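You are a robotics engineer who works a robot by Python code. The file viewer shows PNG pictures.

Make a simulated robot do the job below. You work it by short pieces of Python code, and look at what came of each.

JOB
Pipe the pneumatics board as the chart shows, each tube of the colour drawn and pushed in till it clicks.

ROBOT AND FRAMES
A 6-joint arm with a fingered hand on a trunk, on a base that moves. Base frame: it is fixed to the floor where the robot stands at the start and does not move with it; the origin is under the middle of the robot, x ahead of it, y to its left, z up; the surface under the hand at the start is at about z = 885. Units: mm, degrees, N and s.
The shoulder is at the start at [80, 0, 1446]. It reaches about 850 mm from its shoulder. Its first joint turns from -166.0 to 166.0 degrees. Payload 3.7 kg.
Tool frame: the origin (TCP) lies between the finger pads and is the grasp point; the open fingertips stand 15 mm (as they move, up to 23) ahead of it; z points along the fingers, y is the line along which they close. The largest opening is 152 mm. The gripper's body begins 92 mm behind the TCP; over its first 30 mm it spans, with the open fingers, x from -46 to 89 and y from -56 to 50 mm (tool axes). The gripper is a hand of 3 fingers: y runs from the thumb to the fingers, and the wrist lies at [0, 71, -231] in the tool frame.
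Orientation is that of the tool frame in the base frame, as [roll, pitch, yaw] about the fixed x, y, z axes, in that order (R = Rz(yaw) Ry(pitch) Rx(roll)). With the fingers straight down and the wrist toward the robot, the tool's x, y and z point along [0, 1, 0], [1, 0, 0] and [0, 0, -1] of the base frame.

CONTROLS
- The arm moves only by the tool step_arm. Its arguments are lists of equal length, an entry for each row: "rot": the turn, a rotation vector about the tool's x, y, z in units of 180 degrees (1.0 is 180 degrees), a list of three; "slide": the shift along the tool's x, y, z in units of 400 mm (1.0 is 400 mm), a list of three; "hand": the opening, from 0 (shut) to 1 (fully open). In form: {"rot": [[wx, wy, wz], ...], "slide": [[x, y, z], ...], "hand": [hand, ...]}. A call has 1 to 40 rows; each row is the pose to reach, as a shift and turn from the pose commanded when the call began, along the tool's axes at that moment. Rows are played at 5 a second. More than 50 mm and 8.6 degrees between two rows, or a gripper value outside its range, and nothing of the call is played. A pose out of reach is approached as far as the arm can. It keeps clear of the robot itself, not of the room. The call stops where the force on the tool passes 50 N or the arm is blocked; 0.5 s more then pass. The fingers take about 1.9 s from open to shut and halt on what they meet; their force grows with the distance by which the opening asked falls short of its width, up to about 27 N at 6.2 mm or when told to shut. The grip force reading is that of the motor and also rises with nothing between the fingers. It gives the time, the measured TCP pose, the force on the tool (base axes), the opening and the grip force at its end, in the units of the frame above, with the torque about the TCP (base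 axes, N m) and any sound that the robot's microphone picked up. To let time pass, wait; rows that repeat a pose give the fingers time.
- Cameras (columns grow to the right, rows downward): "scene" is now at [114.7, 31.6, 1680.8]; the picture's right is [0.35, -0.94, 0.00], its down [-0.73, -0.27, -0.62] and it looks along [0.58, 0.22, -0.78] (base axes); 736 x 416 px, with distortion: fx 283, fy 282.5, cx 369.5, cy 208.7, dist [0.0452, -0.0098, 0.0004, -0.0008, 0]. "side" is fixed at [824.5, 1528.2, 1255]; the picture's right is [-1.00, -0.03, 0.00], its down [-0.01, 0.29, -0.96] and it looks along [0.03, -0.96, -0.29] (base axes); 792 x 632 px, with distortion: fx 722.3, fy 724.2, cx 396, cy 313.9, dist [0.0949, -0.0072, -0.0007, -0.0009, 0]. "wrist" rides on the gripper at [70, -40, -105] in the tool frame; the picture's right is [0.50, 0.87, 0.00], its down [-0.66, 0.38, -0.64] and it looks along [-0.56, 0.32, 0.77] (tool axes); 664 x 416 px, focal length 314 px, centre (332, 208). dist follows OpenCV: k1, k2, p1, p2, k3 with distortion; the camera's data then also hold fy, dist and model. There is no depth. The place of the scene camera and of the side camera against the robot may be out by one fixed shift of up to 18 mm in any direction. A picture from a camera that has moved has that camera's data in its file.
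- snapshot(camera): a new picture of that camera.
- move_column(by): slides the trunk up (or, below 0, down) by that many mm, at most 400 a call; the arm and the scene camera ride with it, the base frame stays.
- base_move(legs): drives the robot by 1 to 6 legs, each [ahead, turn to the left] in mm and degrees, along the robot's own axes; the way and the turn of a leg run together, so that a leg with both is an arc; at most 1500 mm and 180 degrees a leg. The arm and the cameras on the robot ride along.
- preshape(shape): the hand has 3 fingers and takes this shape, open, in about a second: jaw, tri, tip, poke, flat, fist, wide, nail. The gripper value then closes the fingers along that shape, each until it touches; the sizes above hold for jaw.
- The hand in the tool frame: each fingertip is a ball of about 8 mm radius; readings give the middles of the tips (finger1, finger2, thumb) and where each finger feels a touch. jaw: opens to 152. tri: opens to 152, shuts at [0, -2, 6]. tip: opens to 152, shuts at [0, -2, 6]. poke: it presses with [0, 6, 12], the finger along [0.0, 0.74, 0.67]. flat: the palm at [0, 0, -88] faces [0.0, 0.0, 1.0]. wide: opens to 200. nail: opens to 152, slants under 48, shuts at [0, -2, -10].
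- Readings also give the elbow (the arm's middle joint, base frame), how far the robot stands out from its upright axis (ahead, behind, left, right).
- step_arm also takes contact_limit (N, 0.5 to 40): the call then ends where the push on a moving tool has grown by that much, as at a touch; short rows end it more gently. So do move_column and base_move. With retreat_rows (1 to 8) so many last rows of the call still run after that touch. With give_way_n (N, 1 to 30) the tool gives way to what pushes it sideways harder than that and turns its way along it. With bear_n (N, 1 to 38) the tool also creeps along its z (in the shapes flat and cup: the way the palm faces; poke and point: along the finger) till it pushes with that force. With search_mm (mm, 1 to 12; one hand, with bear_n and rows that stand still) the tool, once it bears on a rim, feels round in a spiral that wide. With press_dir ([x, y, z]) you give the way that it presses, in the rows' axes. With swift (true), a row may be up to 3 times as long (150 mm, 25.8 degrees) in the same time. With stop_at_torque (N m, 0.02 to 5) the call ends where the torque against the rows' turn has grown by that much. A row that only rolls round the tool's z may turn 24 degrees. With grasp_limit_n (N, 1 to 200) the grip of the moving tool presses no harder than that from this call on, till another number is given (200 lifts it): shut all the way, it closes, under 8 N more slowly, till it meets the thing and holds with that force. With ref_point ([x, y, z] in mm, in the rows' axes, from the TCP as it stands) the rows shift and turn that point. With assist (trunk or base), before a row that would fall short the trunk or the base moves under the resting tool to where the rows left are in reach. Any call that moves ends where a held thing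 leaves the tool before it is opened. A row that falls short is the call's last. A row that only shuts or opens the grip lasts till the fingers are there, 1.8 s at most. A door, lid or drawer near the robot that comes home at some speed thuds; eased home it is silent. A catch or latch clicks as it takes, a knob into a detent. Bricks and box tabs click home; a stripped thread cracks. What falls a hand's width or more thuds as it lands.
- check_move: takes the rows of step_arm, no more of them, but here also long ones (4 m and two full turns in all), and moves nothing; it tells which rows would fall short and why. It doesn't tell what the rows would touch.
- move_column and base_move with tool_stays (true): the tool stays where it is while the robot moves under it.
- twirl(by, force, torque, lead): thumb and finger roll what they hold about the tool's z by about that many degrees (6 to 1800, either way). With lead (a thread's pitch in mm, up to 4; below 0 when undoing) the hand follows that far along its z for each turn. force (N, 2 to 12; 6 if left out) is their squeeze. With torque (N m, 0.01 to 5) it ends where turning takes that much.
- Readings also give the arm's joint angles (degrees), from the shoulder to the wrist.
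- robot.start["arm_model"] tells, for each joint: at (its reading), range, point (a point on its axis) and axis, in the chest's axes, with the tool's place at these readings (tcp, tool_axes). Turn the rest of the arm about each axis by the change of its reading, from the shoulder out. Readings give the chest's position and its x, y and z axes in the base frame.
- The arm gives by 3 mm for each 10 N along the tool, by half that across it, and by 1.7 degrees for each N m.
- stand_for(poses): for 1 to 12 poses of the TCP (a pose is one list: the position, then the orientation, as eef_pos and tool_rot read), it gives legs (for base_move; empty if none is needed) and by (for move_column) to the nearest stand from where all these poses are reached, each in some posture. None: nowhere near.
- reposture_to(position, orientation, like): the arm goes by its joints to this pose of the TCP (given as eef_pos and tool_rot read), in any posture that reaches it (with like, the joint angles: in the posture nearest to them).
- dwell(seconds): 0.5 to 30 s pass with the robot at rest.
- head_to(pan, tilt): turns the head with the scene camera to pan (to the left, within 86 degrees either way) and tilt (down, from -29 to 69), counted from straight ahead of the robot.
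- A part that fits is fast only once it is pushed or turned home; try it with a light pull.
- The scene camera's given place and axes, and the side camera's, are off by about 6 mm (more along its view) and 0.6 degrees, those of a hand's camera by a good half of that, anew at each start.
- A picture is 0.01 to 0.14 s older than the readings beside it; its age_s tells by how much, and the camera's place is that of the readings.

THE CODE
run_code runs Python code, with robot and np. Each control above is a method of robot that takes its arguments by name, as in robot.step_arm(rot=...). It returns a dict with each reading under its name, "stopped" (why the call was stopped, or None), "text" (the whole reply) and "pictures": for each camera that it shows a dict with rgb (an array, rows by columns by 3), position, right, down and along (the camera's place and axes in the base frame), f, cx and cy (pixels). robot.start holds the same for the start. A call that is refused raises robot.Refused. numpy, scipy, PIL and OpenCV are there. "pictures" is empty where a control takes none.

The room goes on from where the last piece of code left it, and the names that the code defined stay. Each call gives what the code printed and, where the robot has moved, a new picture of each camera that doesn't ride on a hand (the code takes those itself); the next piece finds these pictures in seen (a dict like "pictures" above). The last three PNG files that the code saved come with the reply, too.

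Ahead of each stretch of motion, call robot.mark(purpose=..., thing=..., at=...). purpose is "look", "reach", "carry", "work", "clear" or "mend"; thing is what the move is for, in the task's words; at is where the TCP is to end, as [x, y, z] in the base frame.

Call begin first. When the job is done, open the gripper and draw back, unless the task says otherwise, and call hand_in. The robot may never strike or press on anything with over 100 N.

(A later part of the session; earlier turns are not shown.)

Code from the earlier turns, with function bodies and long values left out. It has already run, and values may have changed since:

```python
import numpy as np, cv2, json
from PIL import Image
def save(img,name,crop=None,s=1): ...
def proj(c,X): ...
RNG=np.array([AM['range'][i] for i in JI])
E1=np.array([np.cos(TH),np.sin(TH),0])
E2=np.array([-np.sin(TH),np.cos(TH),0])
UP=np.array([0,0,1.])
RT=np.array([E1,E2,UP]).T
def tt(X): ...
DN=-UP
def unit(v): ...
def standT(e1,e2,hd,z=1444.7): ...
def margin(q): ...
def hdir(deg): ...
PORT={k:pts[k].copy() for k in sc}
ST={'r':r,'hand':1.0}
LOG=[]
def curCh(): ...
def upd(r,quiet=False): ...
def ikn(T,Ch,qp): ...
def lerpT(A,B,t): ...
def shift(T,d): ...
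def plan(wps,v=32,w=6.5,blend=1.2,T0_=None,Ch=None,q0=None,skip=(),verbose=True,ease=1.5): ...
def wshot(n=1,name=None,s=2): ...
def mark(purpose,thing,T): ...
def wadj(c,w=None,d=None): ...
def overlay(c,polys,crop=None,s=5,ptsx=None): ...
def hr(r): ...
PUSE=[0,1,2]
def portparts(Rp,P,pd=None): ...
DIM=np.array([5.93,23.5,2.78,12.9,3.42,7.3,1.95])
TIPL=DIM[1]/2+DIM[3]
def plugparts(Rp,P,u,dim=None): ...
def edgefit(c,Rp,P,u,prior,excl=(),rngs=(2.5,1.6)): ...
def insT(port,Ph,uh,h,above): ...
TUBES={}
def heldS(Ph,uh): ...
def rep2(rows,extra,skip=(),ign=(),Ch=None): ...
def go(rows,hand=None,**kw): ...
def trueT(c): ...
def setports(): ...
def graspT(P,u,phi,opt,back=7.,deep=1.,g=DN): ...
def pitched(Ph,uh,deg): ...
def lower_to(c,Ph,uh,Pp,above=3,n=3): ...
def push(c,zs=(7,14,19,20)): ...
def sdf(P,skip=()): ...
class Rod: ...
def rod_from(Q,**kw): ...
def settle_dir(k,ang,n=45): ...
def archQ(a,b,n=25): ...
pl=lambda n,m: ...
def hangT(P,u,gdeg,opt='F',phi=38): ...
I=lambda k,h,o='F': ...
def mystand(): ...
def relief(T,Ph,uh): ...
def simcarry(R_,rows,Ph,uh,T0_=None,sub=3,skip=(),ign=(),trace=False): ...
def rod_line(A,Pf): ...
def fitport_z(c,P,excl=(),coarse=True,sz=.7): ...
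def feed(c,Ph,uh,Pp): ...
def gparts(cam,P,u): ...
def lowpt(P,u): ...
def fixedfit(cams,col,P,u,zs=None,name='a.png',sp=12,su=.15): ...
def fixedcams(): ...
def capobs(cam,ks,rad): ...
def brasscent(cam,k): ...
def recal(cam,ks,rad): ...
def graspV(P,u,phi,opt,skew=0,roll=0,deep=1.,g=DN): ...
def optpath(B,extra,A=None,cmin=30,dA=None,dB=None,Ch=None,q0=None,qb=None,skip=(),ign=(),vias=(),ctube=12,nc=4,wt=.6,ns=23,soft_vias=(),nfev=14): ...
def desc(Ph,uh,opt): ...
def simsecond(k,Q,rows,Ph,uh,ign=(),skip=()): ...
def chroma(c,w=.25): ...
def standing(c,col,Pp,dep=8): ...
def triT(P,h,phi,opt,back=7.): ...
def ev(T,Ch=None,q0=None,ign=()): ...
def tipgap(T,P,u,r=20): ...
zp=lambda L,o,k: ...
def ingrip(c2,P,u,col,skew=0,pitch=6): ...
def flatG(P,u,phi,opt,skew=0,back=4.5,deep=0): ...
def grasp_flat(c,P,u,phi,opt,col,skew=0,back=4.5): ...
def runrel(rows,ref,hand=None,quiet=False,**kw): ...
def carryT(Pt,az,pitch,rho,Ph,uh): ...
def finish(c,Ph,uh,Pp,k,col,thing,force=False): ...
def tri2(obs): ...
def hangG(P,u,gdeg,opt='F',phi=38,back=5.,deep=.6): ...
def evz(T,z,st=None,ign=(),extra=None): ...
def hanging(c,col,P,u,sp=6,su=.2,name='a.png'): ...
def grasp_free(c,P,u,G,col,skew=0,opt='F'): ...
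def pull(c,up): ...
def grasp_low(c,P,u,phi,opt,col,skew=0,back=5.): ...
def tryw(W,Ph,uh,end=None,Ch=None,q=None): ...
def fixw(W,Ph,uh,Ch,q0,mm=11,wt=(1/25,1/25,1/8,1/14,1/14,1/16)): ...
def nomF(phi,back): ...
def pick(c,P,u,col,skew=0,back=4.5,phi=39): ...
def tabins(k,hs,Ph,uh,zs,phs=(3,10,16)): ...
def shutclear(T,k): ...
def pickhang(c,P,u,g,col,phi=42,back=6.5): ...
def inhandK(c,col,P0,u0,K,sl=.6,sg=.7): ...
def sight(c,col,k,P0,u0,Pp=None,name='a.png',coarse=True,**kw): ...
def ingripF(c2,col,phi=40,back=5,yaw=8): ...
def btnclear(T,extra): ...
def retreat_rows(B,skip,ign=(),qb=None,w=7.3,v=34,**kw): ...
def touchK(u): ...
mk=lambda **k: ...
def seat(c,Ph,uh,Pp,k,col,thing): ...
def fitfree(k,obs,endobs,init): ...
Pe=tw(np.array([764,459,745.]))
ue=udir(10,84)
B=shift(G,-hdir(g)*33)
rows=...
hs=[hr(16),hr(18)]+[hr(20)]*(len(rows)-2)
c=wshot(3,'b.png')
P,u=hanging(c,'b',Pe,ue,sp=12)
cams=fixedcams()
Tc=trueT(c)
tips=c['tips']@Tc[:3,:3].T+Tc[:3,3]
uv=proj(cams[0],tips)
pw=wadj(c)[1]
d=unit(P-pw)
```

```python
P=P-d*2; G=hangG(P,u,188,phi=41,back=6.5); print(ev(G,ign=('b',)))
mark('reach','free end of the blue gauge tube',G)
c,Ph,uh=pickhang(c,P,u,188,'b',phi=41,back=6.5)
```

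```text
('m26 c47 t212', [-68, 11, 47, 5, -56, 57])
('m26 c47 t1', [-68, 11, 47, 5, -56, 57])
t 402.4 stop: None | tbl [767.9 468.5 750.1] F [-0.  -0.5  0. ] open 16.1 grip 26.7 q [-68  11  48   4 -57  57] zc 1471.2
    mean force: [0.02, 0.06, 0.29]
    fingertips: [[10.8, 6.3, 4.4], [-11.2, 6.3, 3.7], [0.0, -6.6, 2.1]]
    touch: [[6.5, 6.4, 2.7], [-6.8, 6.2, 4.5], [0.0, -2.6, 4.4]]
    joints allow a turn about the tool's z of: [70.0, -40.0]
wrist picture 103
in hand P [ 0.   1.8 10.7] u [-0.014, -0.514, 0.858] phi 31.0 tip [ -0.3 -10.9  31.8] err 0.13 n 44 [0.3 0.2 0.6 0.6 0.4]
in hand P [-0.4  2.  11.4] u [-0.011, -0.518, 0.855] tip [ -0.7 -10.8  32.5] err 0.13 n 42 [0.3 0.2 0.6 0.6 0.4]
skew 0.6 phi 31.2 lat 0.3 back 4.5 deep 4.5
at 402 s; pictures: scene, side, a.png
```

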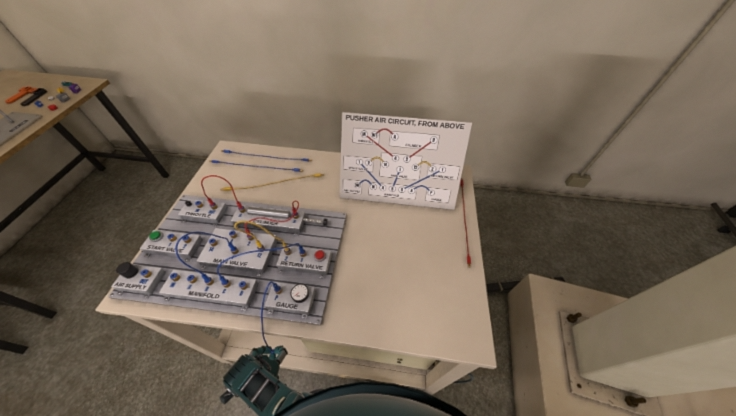

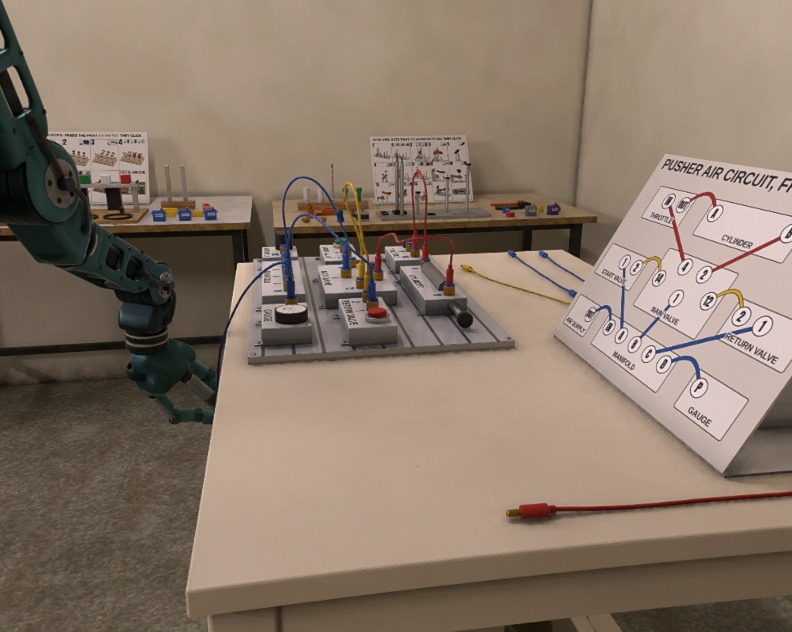

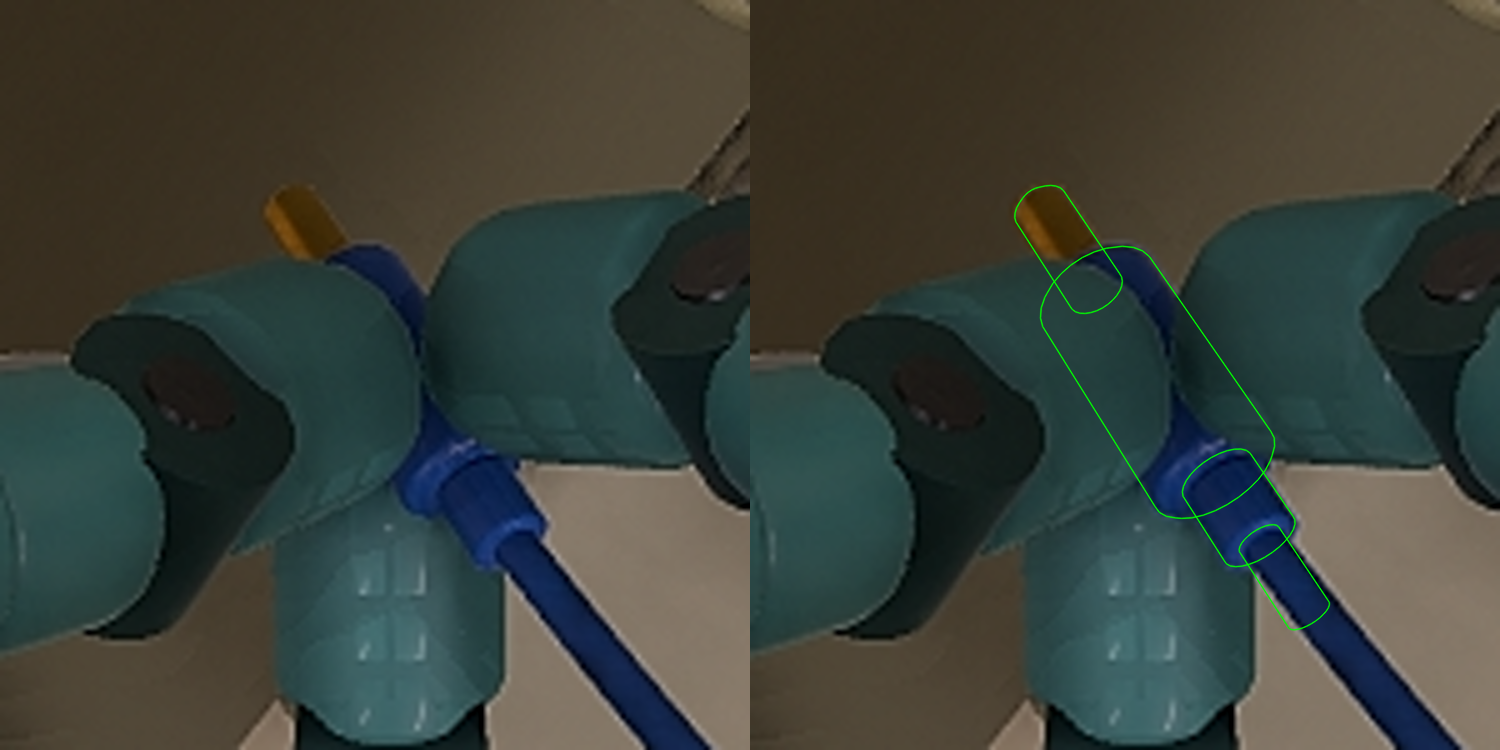

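```python
Qb=TUBES.pop('b')
tabins('D',(170,180,185,190,195,200),Ph,uh,(1471,),phs=(-6,0,8))
for h in (180,185,190,195): print(h,shutclear(insT(PORT['D'],Ph,uh,h,-15),'D'))
```

```text
D 170 ['c7(0) t-7', 'c6(0) t-2', 'c6(0) t1'] [(1471, 9)]
D 180 ['c6(0) t0', 'c6(0) t3', 'c6(0) t6'] [(1471, 5)]
D 185 ['c6(0) t2', 'c6(0) t5', 'c7(0) t9'] [(1471, 4)]
D 190 ['c6(0) t5', 'c7(0) t8', 'c8(0) t11'] [(1471, 2)]
D 195 ['c7(0) t7', 'c8(0) t11', 'c10(0) t13'] [(1471, 1)]
D 200 ['c8(0) t10', 'c9(0) t13', 'c12(0) t15'] [(1471, -1)]
180 shut c6(0) thumb [29.0, 27.0, 35.0, 45.0] t3
185 shut c7(0) thumb [29.0, 27.0, 35.0, 45.0] t6
190 shut c7(0) thumb [29.0, 27.0, 35.0, 45.0] t8
195 shut c8(0) thumb [29.0, 27.0, 35.0, 44.0] t11
at 402 s; pictures: none, as the robot has not moved
```

```python
print(RNG.tolist())
for h in (175,180,185,190):
    for z in (1478,1471,1440,1400,1350):
        Ch=standT(*mystand(),z); print(h,z,[ (lambda q:(q.round().astype(int).tolist(),round(margin(q))))(ikn(insT(PORT['D'],*pitched(Ph,uh,ph),h,ab),Ch,np.array([-40,10,80,5,-80,60.]))) for ph,ab in ((0,-15),(0,11),(-5,11))])
```

```text
[[-164.0, 164.0], [-66.0, 124.0], [2.0, 147.0], [-164.0, 164.0], [-115.0, 55.0], [-172.0, 172.0]]
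175 1478 [([-57, 31, 64, 8, -99, 64], 16), ([-57, 31, 70, 8, -104, 65], 11), ([-55, 33, 67, 13, -106, 64], 9)]
175 1471 [([-57, 31, 66, 8, -100, 64], 15), ([-57, 31, 71, 8, -106, 65], 9), ([-55, 34, 68, 13, -108, 64], 7)]
175 1440 [([-57, 32, 72, 8, -107, 65], 8), ([-57, 32, 76, 9, -112, 66], 3), ([-55, 34, 74, 13, -114, 66], 1)]
175 1400 [([-57, 33, 78, 9, -115, 66], 0), ([-57, 34, 82, 9, -119, 67], -4), ([-55, 36, 79, 14, -121, 68], -6)]
175 1350 [([-57, 36, 85, 10, -123, 68], -8), ([-57, 38, 87, 10, -128, 69], -13), ([-55, 40, 84, 16, -129, 70], -14)]
180 1478 [([-57, 30, 66, 8, -100, 59], 15), ([-57, 30, 72, 8, -106, 60], 9), ([-55, 33, 68, 12, -108, 59], 7)]
180 1471 [([-57, 30, 68, 8, -102, 59], 13), ([-57, 30, 73, 8, -107, 60], 8), ([-55, 33, 70, 12, -110, 59], 5)]
180 1440 [([-57, 31, 74, 8, -108, 60], 7), ([-57, 31, 78, 8, -113, 61], 2), ([-55, 34, 75, 13, -115, 60], 0)]
180 1400 [([-57, 32, 80, 9, -116, 61], -1), ([-57, 33, 84, 9, -121, 62], -6), ([-55, 36, 80, 14, -123, 62], -8)]
180 1350 [([-57, 35, 86, 9, -125, 63], -10), ([-57, 37, 89, 10, -129, 64], -14), ([-55, 39, 85, 15, -131, 65], -16)]
185 1478 [([-57, 29, 68, 7, -102, 53], 13), ([-57, 29, 73, 8, -107, 54], 8), ([-55, 32, 69, 12, -110, 53], 5)]
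185 1471 [([-57, 29, 69, 8, -103, 54], 12), ([-57, 30, 74, 8, -109, 54], 6), ([-55, 32, 71, 12, -111, 54], 4)]
185 1440 [([-57, 30, 75, 8, -110, 54], 5), ([-57, 31, 80, 8, -115, 55], 0), ([-55, 33, 76, 12, -117, 55], -2)]
185 1400 [([-57, 31, 82, 8, -117, 56], -2), ([-57, 33, 85, 9, -122, 56], -7), ([-55, 35, 81, 13, -124, 57], -9)]
185 1350 [([-57, 34, 88, 9, -126, 57], -11), ([-57, 36, 90, 10, -131, 58], -16), ([-55, 39, 86, 15, -132, 60], -17)]
190 1478 [([-56, 28, 69, 7, -103, 48], 12), ([-56, 29, 75, 7, -109, 49], 6), ([-54, 32, 70, 11, -111, 48], 4)]
190 1471 [([-56, 28, 71, 7, -105, 48], 10), ([-56, 29, 76, 7, -110, 49], 5), ([-54, 32, 72, 11, -113, 48], 2)]
190 1440 [([-56, 29, 77, 7, -111, 49], 4), ([-56, 30, 81, 8, -116, 50], -1), ([-54, 33, 77, 11, -119, 50], -4)]
190 1400 [([-56, 30, 83, 8, -119, 50], -4), ([-56, 32, 86, 8, -123, 51], -8), ([-54, 35, 82, 12, -126, 51], -11)]
190 1350 [([-56, 33, 89, 9, -128, 52], -13), ([-56, 35, 91, 9, -132, 52], -17), ([-54, 38, 87, 14, -134, 54], -19)]
at 402 s; pictures: none, as the robot has not moved
```

```python
B=insT(PORT['D'],Ph,uh,182,11); qb=ikn(B,curCh(),np.array([-57,30,73,8,-107,58.]))
wps=optpath(B,heldS(Ph,uh),dA=UP+E1*.25,dB=DN-E1*.8,qb=qb,skip=('D',),cmin=28,ctube=12,wt=1.,nc=5,nfev=22)
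rows=plan(wps,skip=('D',),w=6.5,v=30); rep2(rows,heldS(Ph,uh),('D',))
print([tt(T[:3]@np.r_[Ph+uh*TIPL,1]).round().astype(int).tolist() for T in rows])
R2=simsecond('P',Qb,rows,Ph,uh,skip=('D',)); print([tt(x).round().astype(int).tolist() for x in R2.X[::3]])
```

```text
rows 15 min margin 7@11 min clear 25@14 max dq 9 max step [32.6  5.7] end q [ -57   30   74    8 -108   58]
 path [[768, 468, 751], [777, 461, 783], [787, 434, 838], [782, 411, 895], [752, 395, 947], [705, 388, 982], [657, 388, 992], [650, 388, 987]]
 clear [46, 44, 33, 27, 27, 26, 25, 26, 29, 37, 26, 33, 27, 24, 24]
 tubes [210, 201, 186, 170, 155, 138, 121, 106, 90, 70, 50, 28, 14, 9, 9]
[[757, 466, 719], [762, 465, 729], [771, 459, 749], [780, 446, 777], [786, 432, 804], [787, 419, 831], [782, 407, 861], [771, 397, 887], [751, 390, 913], [728, 385, 933], [702, 384, 948], [670, 385, 958], [650, 387, 958], [642, 388, 954], [642, 388, 954]]
 span,gap,top [(243, 31, 993), (236, 31, 996), (222, 26, 1002), (206, 18, 1012), (193, 14, 1022), (180, 12, 1034), (166, 12, 1049), (152, 14, 1063), (136, 16, 1079), (123, 18, 1091), (112, 21, 1100), (104, 24, 1107), (102, 23, 1107), (102, 22, 1105), (102, 22, 1105)]
[[642, 487, 974], [642, 490, 1005], [642, 494, 1037], [642, 490, 1068], [642, 473, 1094], [642, 444, 1105], [642, 414, 1095], [642, 395, 1071], [642, 388, 1040], [642, 388, 1008], [642, 388, 967]]
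at 402 s; pictures: none, as the robot has not moved
```

```python
mark('carry','blue tube, gauge P to manifold D',B)
r=go(rows,0); c=wshot(3,'b.png'); Ph,uh,Pp=sight(c,'b','D',Ph,uh)
```

```text
t 405.9 stop: None | tbl [649.6 387.9 986.7] F [ 0.1 -0.2  0.4] open 14.6 grip 27.7 q [ -56   30   74    8 -108   58] zc 1471.2
    fingertips: [[10.8, 6.3, 4.4], [-11.2, 6.3, 3.7], [0.0, -6.6, 2.1]]
    touch: [[5.8, 5.8, 3.5], [-6.1, 7.8, 4.0], [0.0, -0.8, 4.1]]
    joints allow a turn about the tool's z of: [110.0, -20.0]
wrist picture 104
in hand P [ 0.3  2.6 11.2] u [-0.013, -0.463, 0.886] phi 27.6 tip [-0.1 -8.8 33.1] err 0.10 n 40 [0.4 0.3 0.6 0.6 0.4]
in hand P [-0.2  3.  11.9] u [-0.004, -0.475, 0.88] tip [-0.3 -8.7 33.6] err 0.10 n 40 [0.3 0.2 0.6 0.6 0.4]
skew 0.2 phi 28.3 lat 0.2 back 4.2 deep 3.7
port [640.1 387.5 942.6] map [641.9 388.4 942.7] err 0.19 n 131 | tip-port [-1.8 -0.4 10.7] tilt [-2.7 -0.6]
at 406 s; pictures: scene, side, b.png, a.png
```

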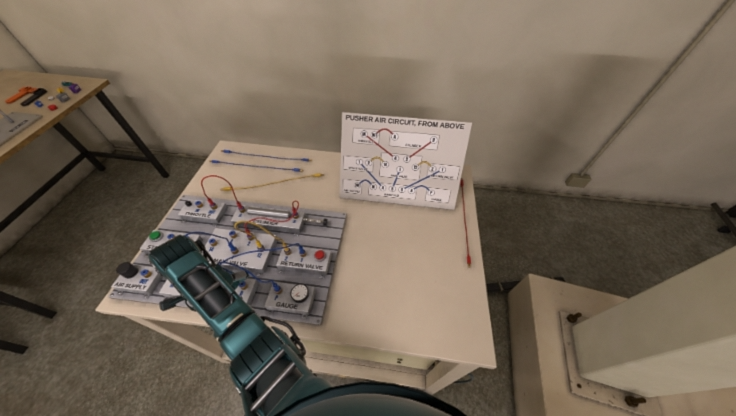

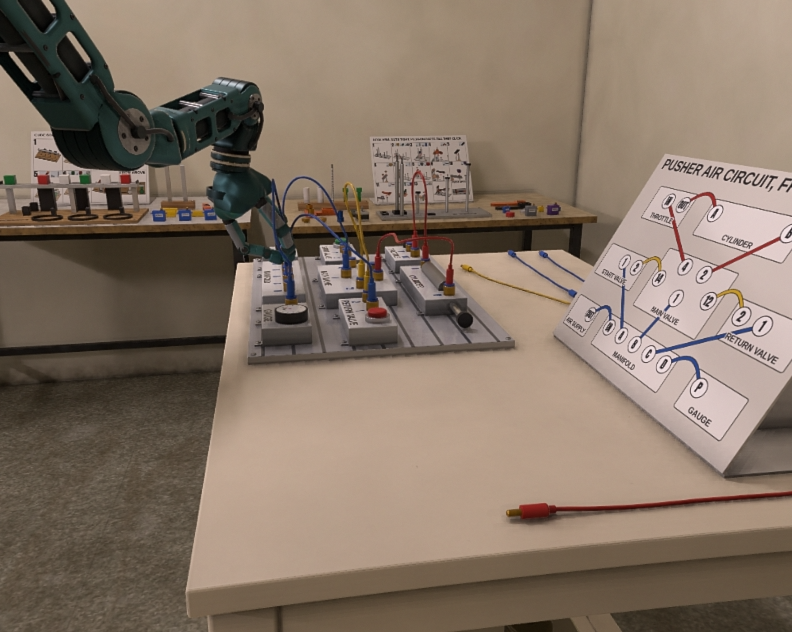

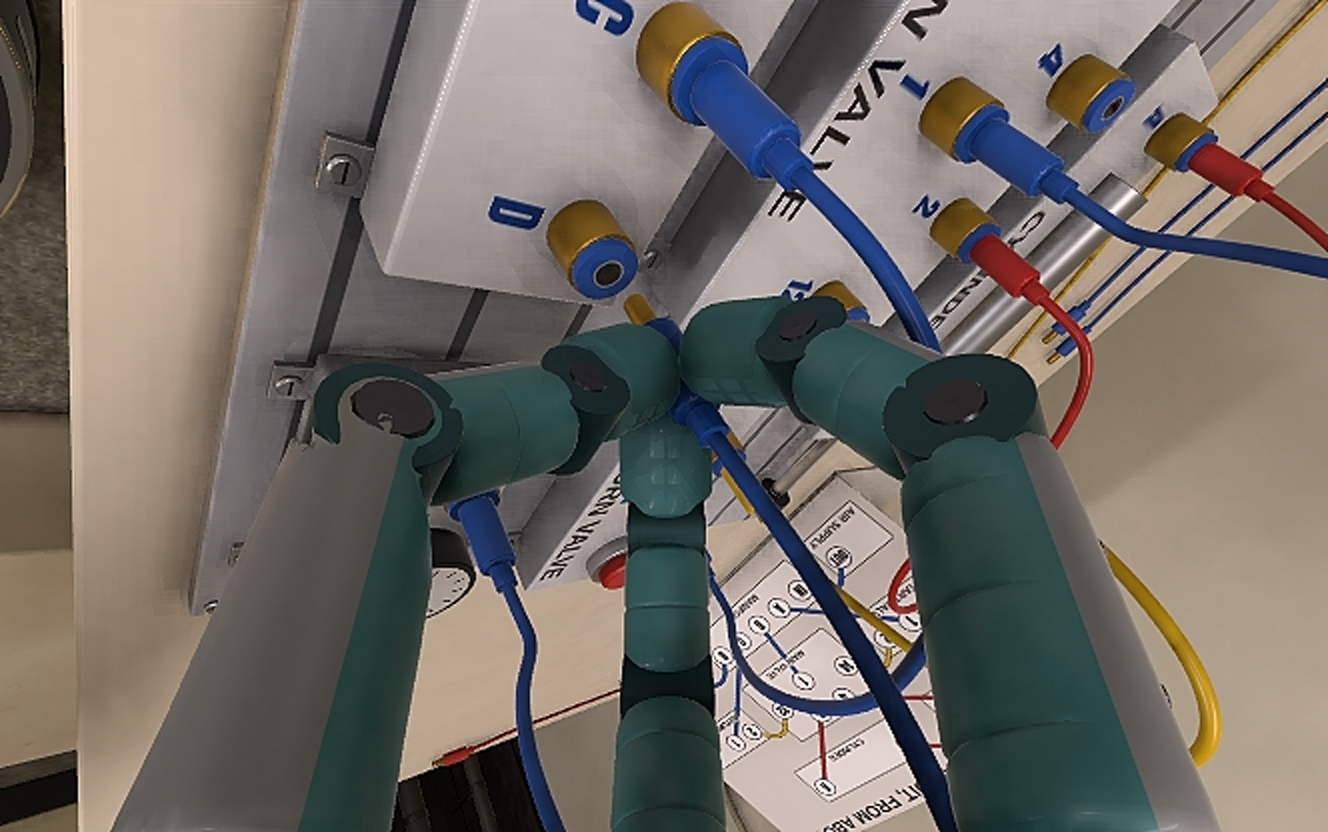

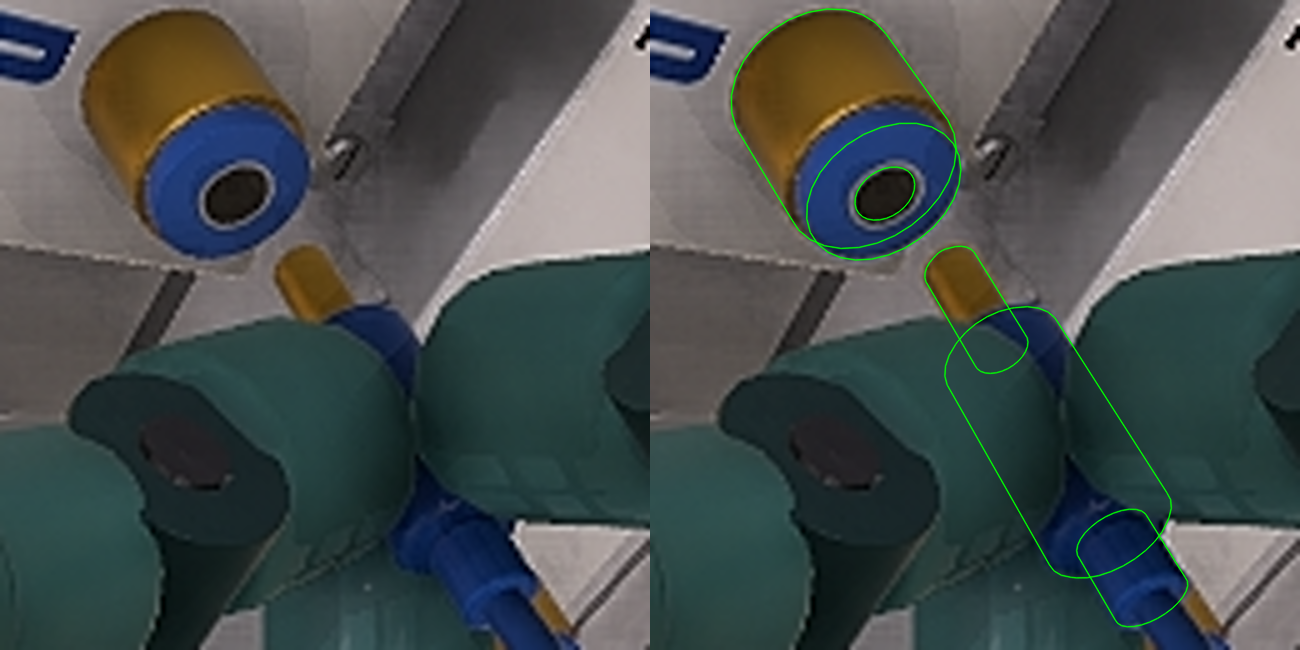

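```python
c,Ph,uh,Pp,ok=finish(c,Ph,uh,Pp,'D','b','blue tube into manifold D')
```

```text
t 408.2 stop: stopped in row 9: the force on the tool changed by as much as was asked; the commanded pose now lies on the row's line, as far along as the tool got | tbl [649.6 389.  968.2] F [-0.1 -0.3  1.8] open 12.8 grip 26.3 q [ -56   32   68   10 -106   57] zc 1471.2
    fingertips: [[9.3, 5.9, 4.3], [-10.0, 6.6, 4.8], [0.3, 1.5, -1.6]]
    touch: [[4.7, 7.8, 7.2], [-5.0, 7.7, 7.5], [-0.2, 3.8, 4.3]]
    joints allow a turn about the tool's z of: [110.0, -230.0]
    stopped in row 9: the force on the tool changed by as much as was asked; the commanded pose now lies on the row's line, as far along as the tool got
wrist picture 105
stem depth about 6.3
t 409.3 stop: None | tbl [650.7 387.7 964.6] F [ 3.8  3.7 24.5] open 13.3 grip 27.0 q [ -56   32   66    9 -103   57] zc 1469.9
    fingertips: [[9.3, 5.9, 4.3], [-10.0, 6.6, 4.8], [-0.1, 1.6, -3.1]]
    touch: [[5.0, 8.2, 8.6], [-4.5, 8.4, 9.7], [0.6, 4.0, 5.1]]
    joints allow a turn about the tool's z of: [110.0, -230.0]
wrist picture 106
moved [ 0.9 -1.5 -7.4]
seated False
at 409 s; pictures: scene, side, b.png
```

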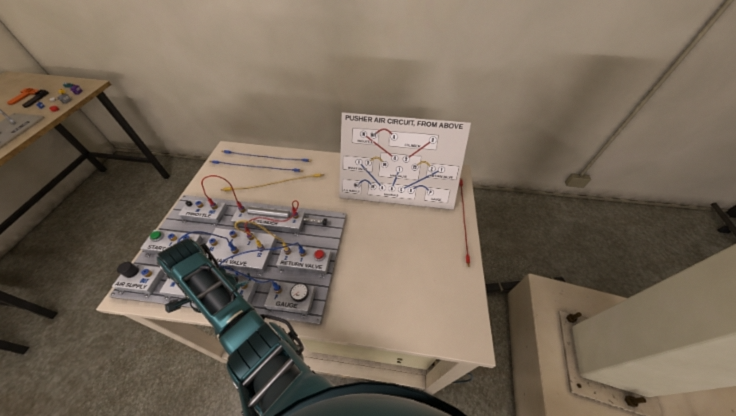

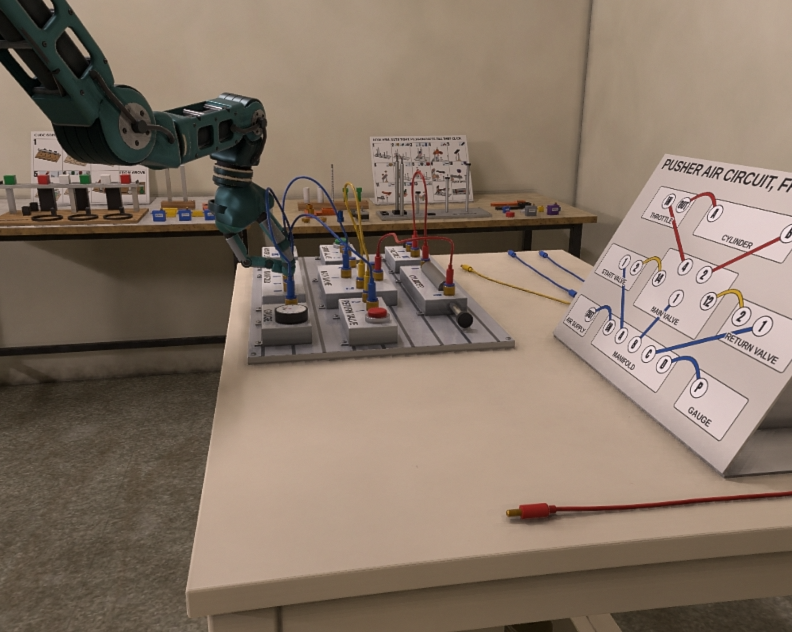

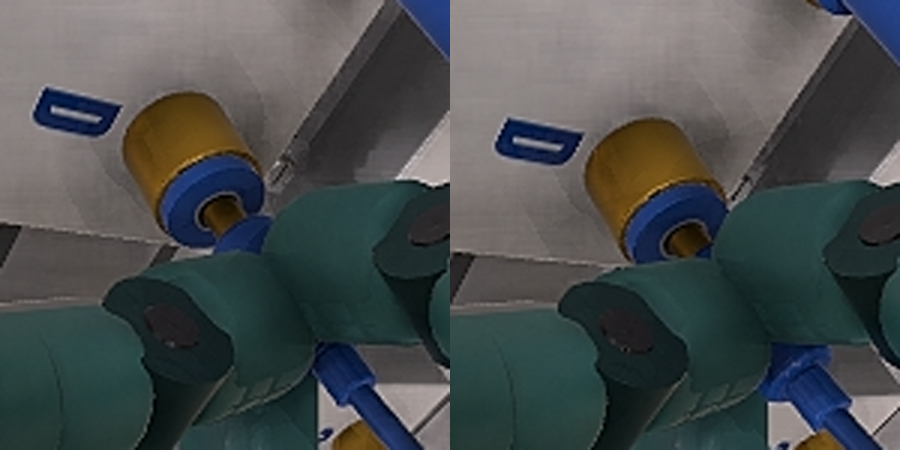

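```python
save(c['rgb'],'a.png',(255,90,405,240),6)
Pp2,e,n=fitport_z(c,Pp,[],coarse=False); print(tt(Pp2),e,n)
Ps,us=standing(c,'b',Pp2,dep=7)
Tc=trueT(c); Ph_,uh_=Tc[:3,:3].T@(Ps-Tc[:3,3]),Tc[:3,:3].T@us; desc(Ph_,uh_,'F')
tw_=c['tips']@Tc[:3,:3].T+Tc[:3,3]; print('tips rel port',(tw_-Pp2)@RT)
print('touch rel port',(np.array(ST['r']['touch'])@Tc[:3,:3].T+Tc[:3,3]-Pp2)@RT)
Image.fromarray(overlay(c,plugparts(wadj(c),Ps,us),(255,90,405,240),6)).save('b.png')
for i,l in enumerate(LOG):
    if 'snap' in l['text'] or 'click' in l['text']: print(i,l['clock'],np.array(l['ft_force'])@RT,l['opening'],l['touch'])
```

```text
[641.8 387.7 942.1] 0.12333862469119339 99
standing plug [639.5 386.4 961. ] tilt [5.4 2.7] depth 5.7 err 0.35 n 44
skew 3.0 phi 35.2 lat -0.9 back -2.9 deep 0.6
tips rel port [[  2.2 -10.   19.7]
 [  1.2   9.3  19.5]
 [  9.6  -0.5  24. ]]
touch rel port [[-1.9 -5.8 17.1]
 [-2.7  3.7 16.2]
 [ 3.4 -1.3 18. ]]
12 50.2 [-3.7  1.6 15.6] 17.3 [[6.0, 8.2, 7.9], [-5.1, 6.9, 7.2], None]
23 92.9 [ 1.1 -1.2 21.1] 13.7 [[5.7, 8.2, 8.1], [-5.2, 7.2, 8.9], None]
33 133.3 [ 1.2  0.6 15.5] 14.0 [[4.9, 6.9, 6.9], [-5.3, 6.9, 8.5], None]
46 166.8 [ 2.2  2.4 14.2] 6.7 [[4.8, 3.4, 6.4], [-6.2, 3.1, 4.2], [-1.1, -5.4, 4.9]]
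57 199.5 [ 1.9 -0.1 16.4] 17.5 [[4.6, 7.4, 7.6], [-5.4, 7.2, 8.3], None]
63 217.1 [ 0.2  2.8 15.5] 11.7 [[5.6, 6.8, 7.9], [-5.2, 7.2, 8.6], None]
77 264.7 [ 0.4  0.1 16.7] 12.4 [[4.9, 7.4, 8.6], [-4.7, 7.0, 8.8], None]
85 282.9 [ 6.1  3.7 13.8] 13.8 [[5.5, 6.0, 4.9], [-6.2, 7.4, 5.7], [1.1, 3.4, 2.9]]
93 324.1 [-1.  -0.8 17. ] 17.4 [[4.4, 7.0, 8.2], [-5.5, 6.1, 8.1], None]
101 344.4 [ 0.2  0.3 17.3] 14.1 [[4.7, 7.4, 8.2], [-4.9, 7.4, 9.5], None]
110 384.5 [ 1.6  1.9 17. ] 14.5 [[5.0, 7.6, 9.0], [-5.2, 6.8, 7.7], None]
at 409 s; pictures: a.png, b.png
```

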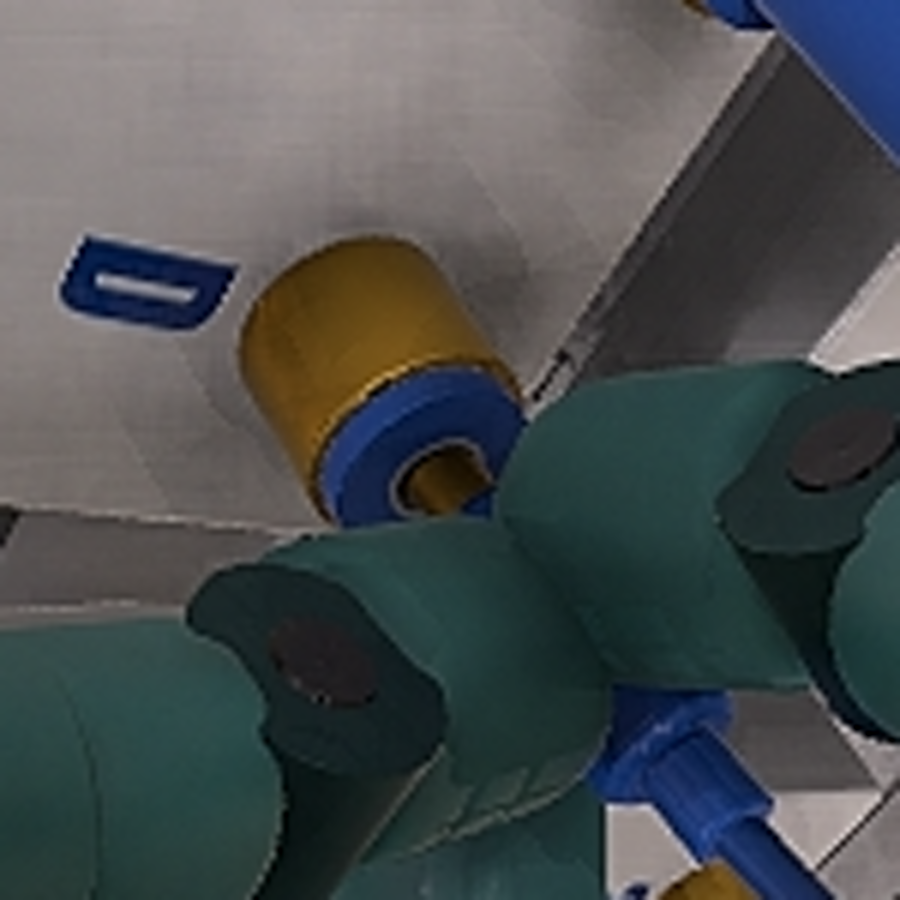

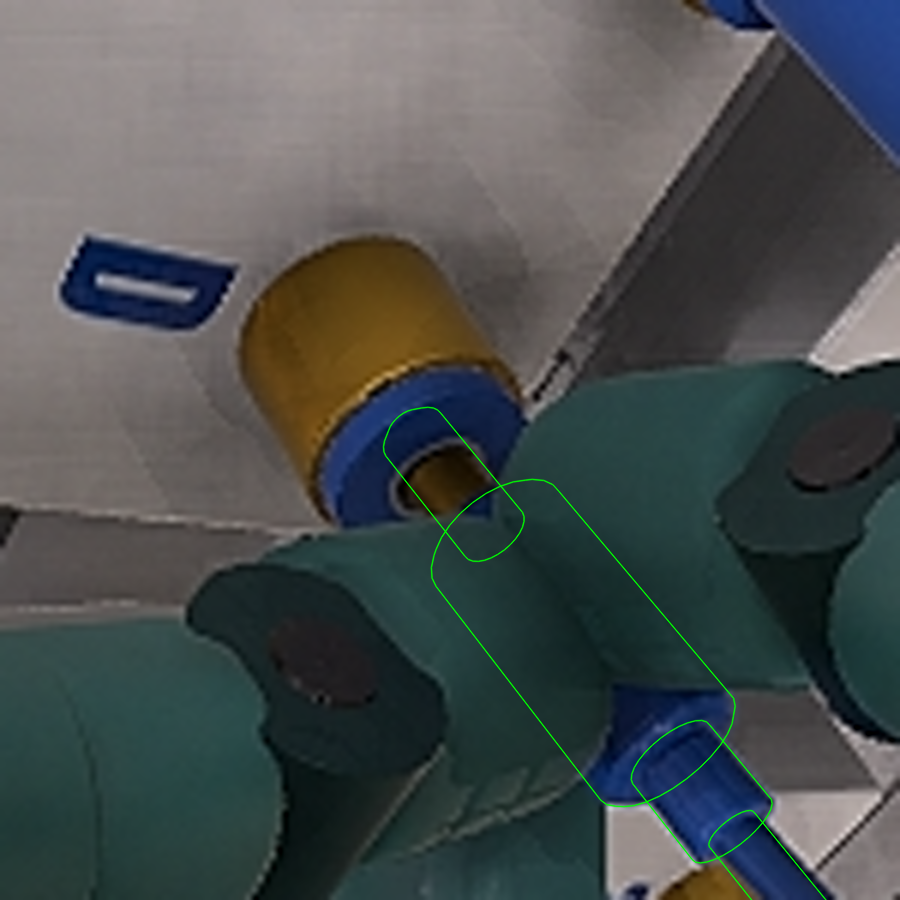

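```python
mark('work','blue tube into manifold D',Pp2+UP*15)
Tc=trueT(c); lat=E1*2.7+E2*1.7
r=runrel([shift(Tc,lat*.6),shift(Tc,lat),shift(Tc,lat+DN*1.5),shift(Tc,lat+DN*3.5)],Tc,0)
c=wshot(2); print('moved',(trueT(c)[:3,3]-Tc[:3,3])@RT); save(c['rgb'],'a.png',(255,90,405,240),5)
```

```text
t 410.4 stop: None | tbl [652.1 388.7 957.2] F [ 2.2 -0.5 16.8] open 13.2 grip 27.2 q [ -56   31   66    9 -102   57] zc 1469.1
    fingertips: [[9.3, 5.9, 4.3], [-10.0, 6.6, 4.8], [-0.1, 1.6, -3.1]]
    touch: [[4.8, 6.5, 8.0], [-4.9, 8.1, 8.5], -]
    joints allow a turn about the tool's z of: [110.0, -230.0]
wrist picture 107
moved [ 2.2  1.1 -6. ]
at 410 s; pictures: scene, side, a.png
```

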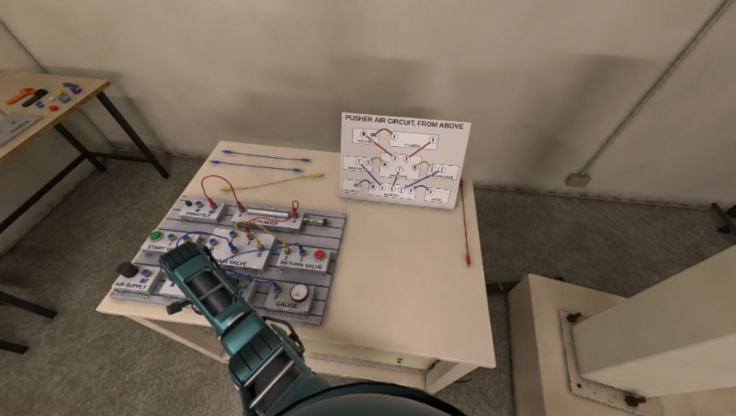

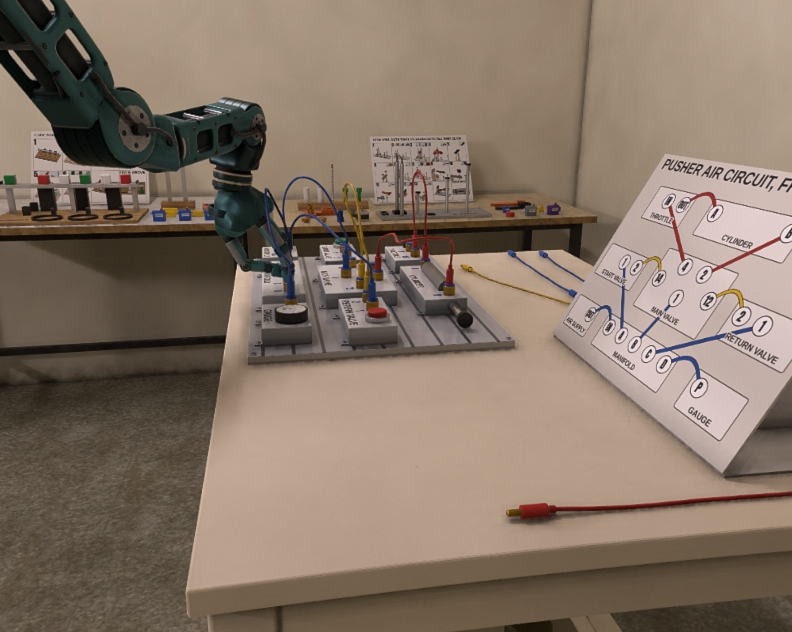

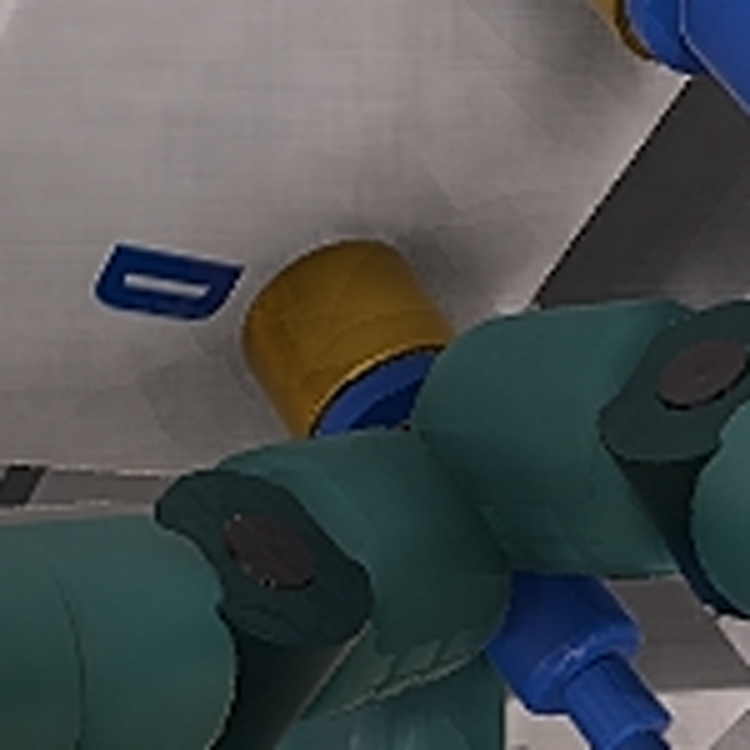

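```python
Pp3=Pp2.copy()
try:
    Pp3,e,n=fitport_z(c,Pp2,[],coarse=False); print(tt(Pp3),e,n)
except Exception as e_: print(e_)
Ps,us=standing(c,'b',Pp3,dep=8)
Tc=trueT(c); Ph_,uh_=Tc[:3,:3].T@(Ps-Tc[:3,3]),Tc[:3,:3].T@us; desc(Ph_,uh_,'F')
tw_=c['tips']@Tc[:3,:3].T+Tc[:3,3]; print('tips rel port',(tw_-Pp3)@RT)
print('touch rel port',(np.array(ST['r']['touch'][:2])@Tc[:3,:3].T+Tc[:3,3]-Pp3)@RT)
Image.fromarray(overlay(c,plugparts(wadj(c),Ps,us)+portparts(wadj(c),Pp3)[:2],(255,100,415,260),5)).save('b.png')
print(ST['r']['text'])
```

```text
[642.  388.6 942.4] 0.18724567620594712 64
standing plug [639.6 388.6 958.6] tilt [ 7.3 -0.3] depth 8.3 err 0.12 n 43
skew -0.1 phi 36.9 lat 0.6 back -6.7 deep -0.9
tips rel port [[ 4.2 -9.9 13.4]
 [ 3.2  9.4 13.2]
 [11.5 -0.4 17.7]]
touch rel port [[ 1.8 -5.4 10.5]
 [ 0.1  4.3 10.8]]
clock: 410.4
eef_pos: [1045.1, 374.4, 957.2]
tool_rot: [150.4, -0.4, -77.3]
ft_force: [2.3, 0.0, 16.8]
moment: [-0.06, 0.25, 0.02]
opening: 13.2
gripper_force: 27.2
shape: jaw
fingertips: [[9.3, 5.9, 4.3], [-10.0, 6.6, 4.8], [-0.1, 1.6, -3.1]]
touch: [[4.8, 6.5, 8.0], [-4.9, 8.1, 8.5], -]
joint angles: [-56.3, 30.9, 0.0, 65.7, 9.1, -102.2, 56.8]
elbow: [1192.1, 631.0, 1193.5]
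joints allow a turn about the tool's z of: [110.0, -230.0]
trunk travel left (down, up): [-831.0, 9.0]
robot x, y, heading: [1346.2, 834.6, -168.5]
stands out: [415.0, 268.0, 485.0, 304.0]
chest position: [1351.3, 838.8, 1469.1]
chest axes: [[-0.9792, -0.2031, 0.002], [0.2031, -0.9792, 0.0015], [0.0017, 0.0019, 1.0]]
head pan, tilt: [8.0, 52.1]
at 410 s; pictures: b.png
```

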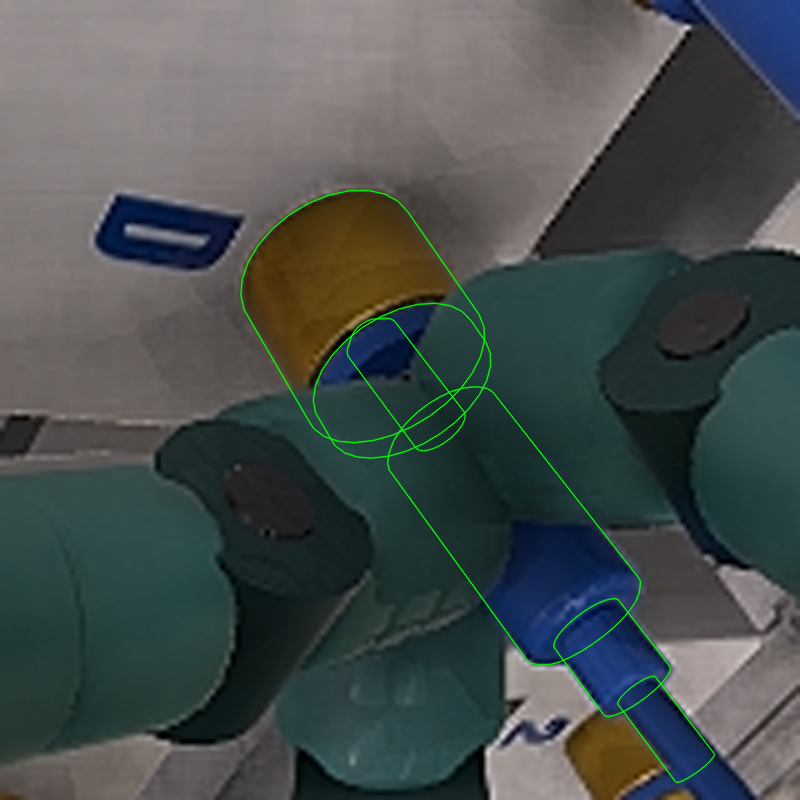

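```python
Tc=trueT(c); defl=8.0
Pn=Pp3+UP*(TIPL-8.3); G=graspT(Pn,DN,41,'F',back=6.5,deep=.6,g=hdir(182)+DN*.01); print(ev(G),shutclear(shift(G,DN*10),'D'))
print('shift',(G[:3,3]-Tc[:3,3])@RT)
ref=shift(Tc,DN*defl)   # commanded pose lies this much lower than the loaded tool
mark('mend','blue tube at manifold D: pinch higher',G)
rows=[shift(Tc,DN*4),shift(Tc,DN*.8),shift(Tc,UP*.5),lerpT(Tc,G,.35),lerpT(Tc,G,.8),G]
r=runrel(rows,ref,[0,hr(14),hr(18),hr(19),hr(19),hr(19)])
c=wshot(3); Pp4,e,n=fitport_z(c,Pp3,[],coarse=False); print(tt(Pp4),e,n)
Ps,us=standing(c,'b',Pp4,dep=8)
Image.fromarray(np.concatenate([overlay(c,[],(255,80,405,240),4),overlay(c,plugparts(wadj(c),Ps,us)+portparts(wadj(c),Pp4)[1:4],(255,80,405,240),4)],1)).save('b.png')
```

```text
('m15 c36 t13', [-61, 26, 74, -1, -99, 59]) shut c9(0) thumb [23.0, 19.0, 25.0, 36.0] t12
shift [ 0.7  1.4 10.8]
t 412.0 stop: None | tbl [652.8 391.2 966.6] F [0.1 0.2 0.3] open 21.4 grip 0.0 q [ -60   25   75    0 -100   58] zc 1470.0
    fingertips: [[14.1, 7.9, 4.6], [-14.0, 7.6, 4.5], [0.3, -2.1, -1.9]]
    touch: [[6.7, 10.1, 5.4], -, -]
    joints allow a turn about the tool's z of: [110.0, -240.0]
wrist picture 108
[642.5 387.9 941.9] 0.18391689873536965 125
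standing plug [642.7 388.3 951.2] tilt [-0.7 -1.7] depth 15.3 err 0.26 n 22
at 412 s; pictures: scene, side, b.png
```

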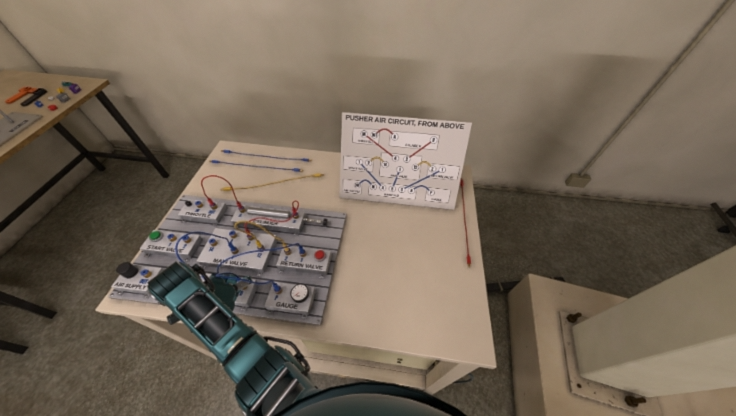

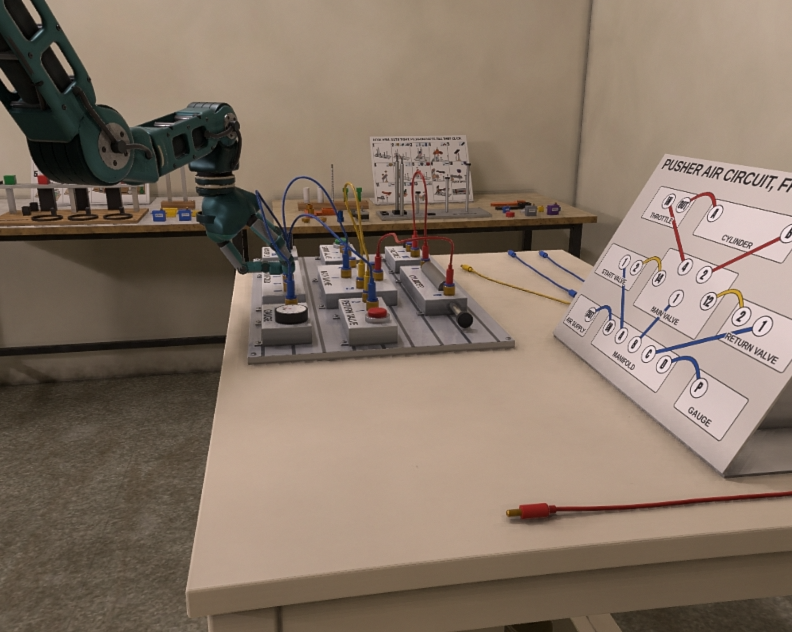

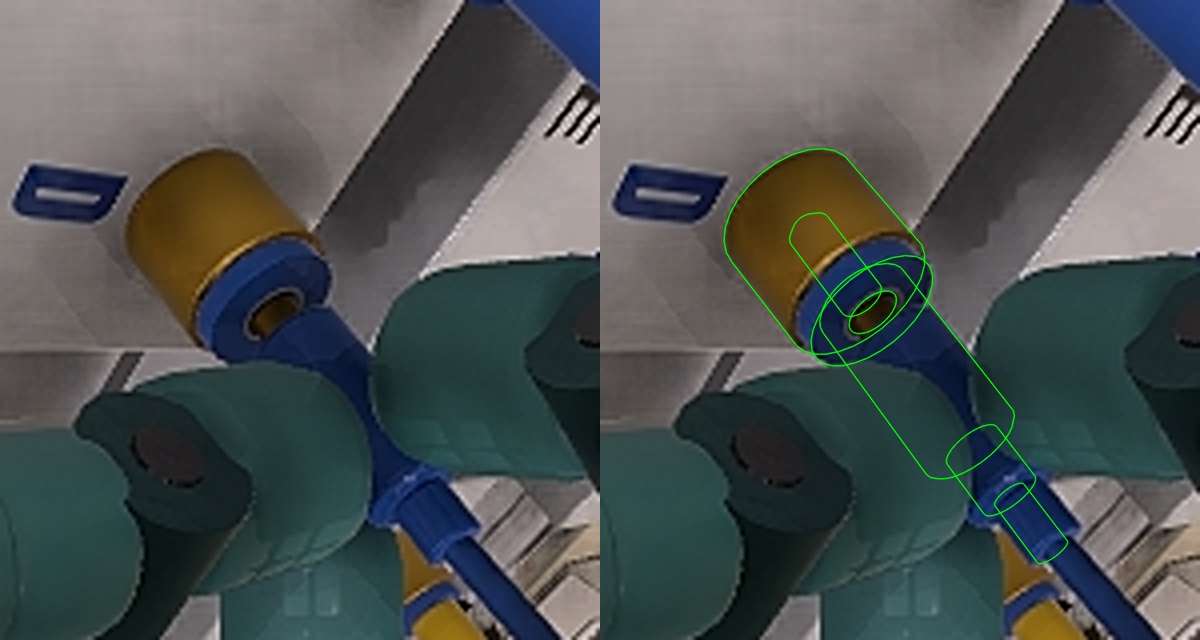

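```python
def standing2(c,Pp,dep=7.5,sd=2.):
    PUSE[:]=[0,1,2]; Rp=wadj(c); P=Pp+UP*(TIPL-dep); u=DN.copy()
    def pr(P,u):
        x=P+u*((Pp[2]-2-P[2])/u[2]); return np.r_[(x-Pp)[:2]/.35,u[:2]/.07,(Pp[2]-(P+u*TIPL)[2]-dep)/sd]
    for im in (c,chroma(c),chroma(c)): P,u,e,n,sd_=edgefit(im,Rp,P,u,pr,excl=())
    print('standing plug',tt(P),'tilt',np.degrees(u@RT)[:2],'depth %.1f err %.2f n %d'%(Pp[2]-(P+u*TIPL)[2],e,n)); return P,u
Ps,us=standing2(c,Pp4,7.)
Image.fromarray(np.concatenate([overlay(c,[],(255,80,405,240),4),overlay(c,plugparts(wadj(c),Ps,us)+portparts(wadj(c),Pp4)[1:4],(255,80,405,240),4)],1)).save('b.png')
Tc=trueT(c); Ph_,uh_=Tc[:3,:3].T@(Ps-Tc[:3,3]),Tc[:3,:3].T@us; desc(Ph_,uh_,'F'); print(Ph_,uh_,DIM)
r=upd(robot.dwell(seconds=.5)) if False else None
```

```text
standing plug [642.4 388.5 958.6] tilt [ 0.6 -1. ] depth 8.0 err 0.14 n 50
skew -0.8 phi 40.4 lat -1.7 back 3.9 deep 1.5
[ 1.8  4.6 11.9] [ 0.  -0.6  0.8] [ 5.9 23.4  2.8 12.9  3.4  7.2  1.9]
at 412 s; pictures: b.png
```

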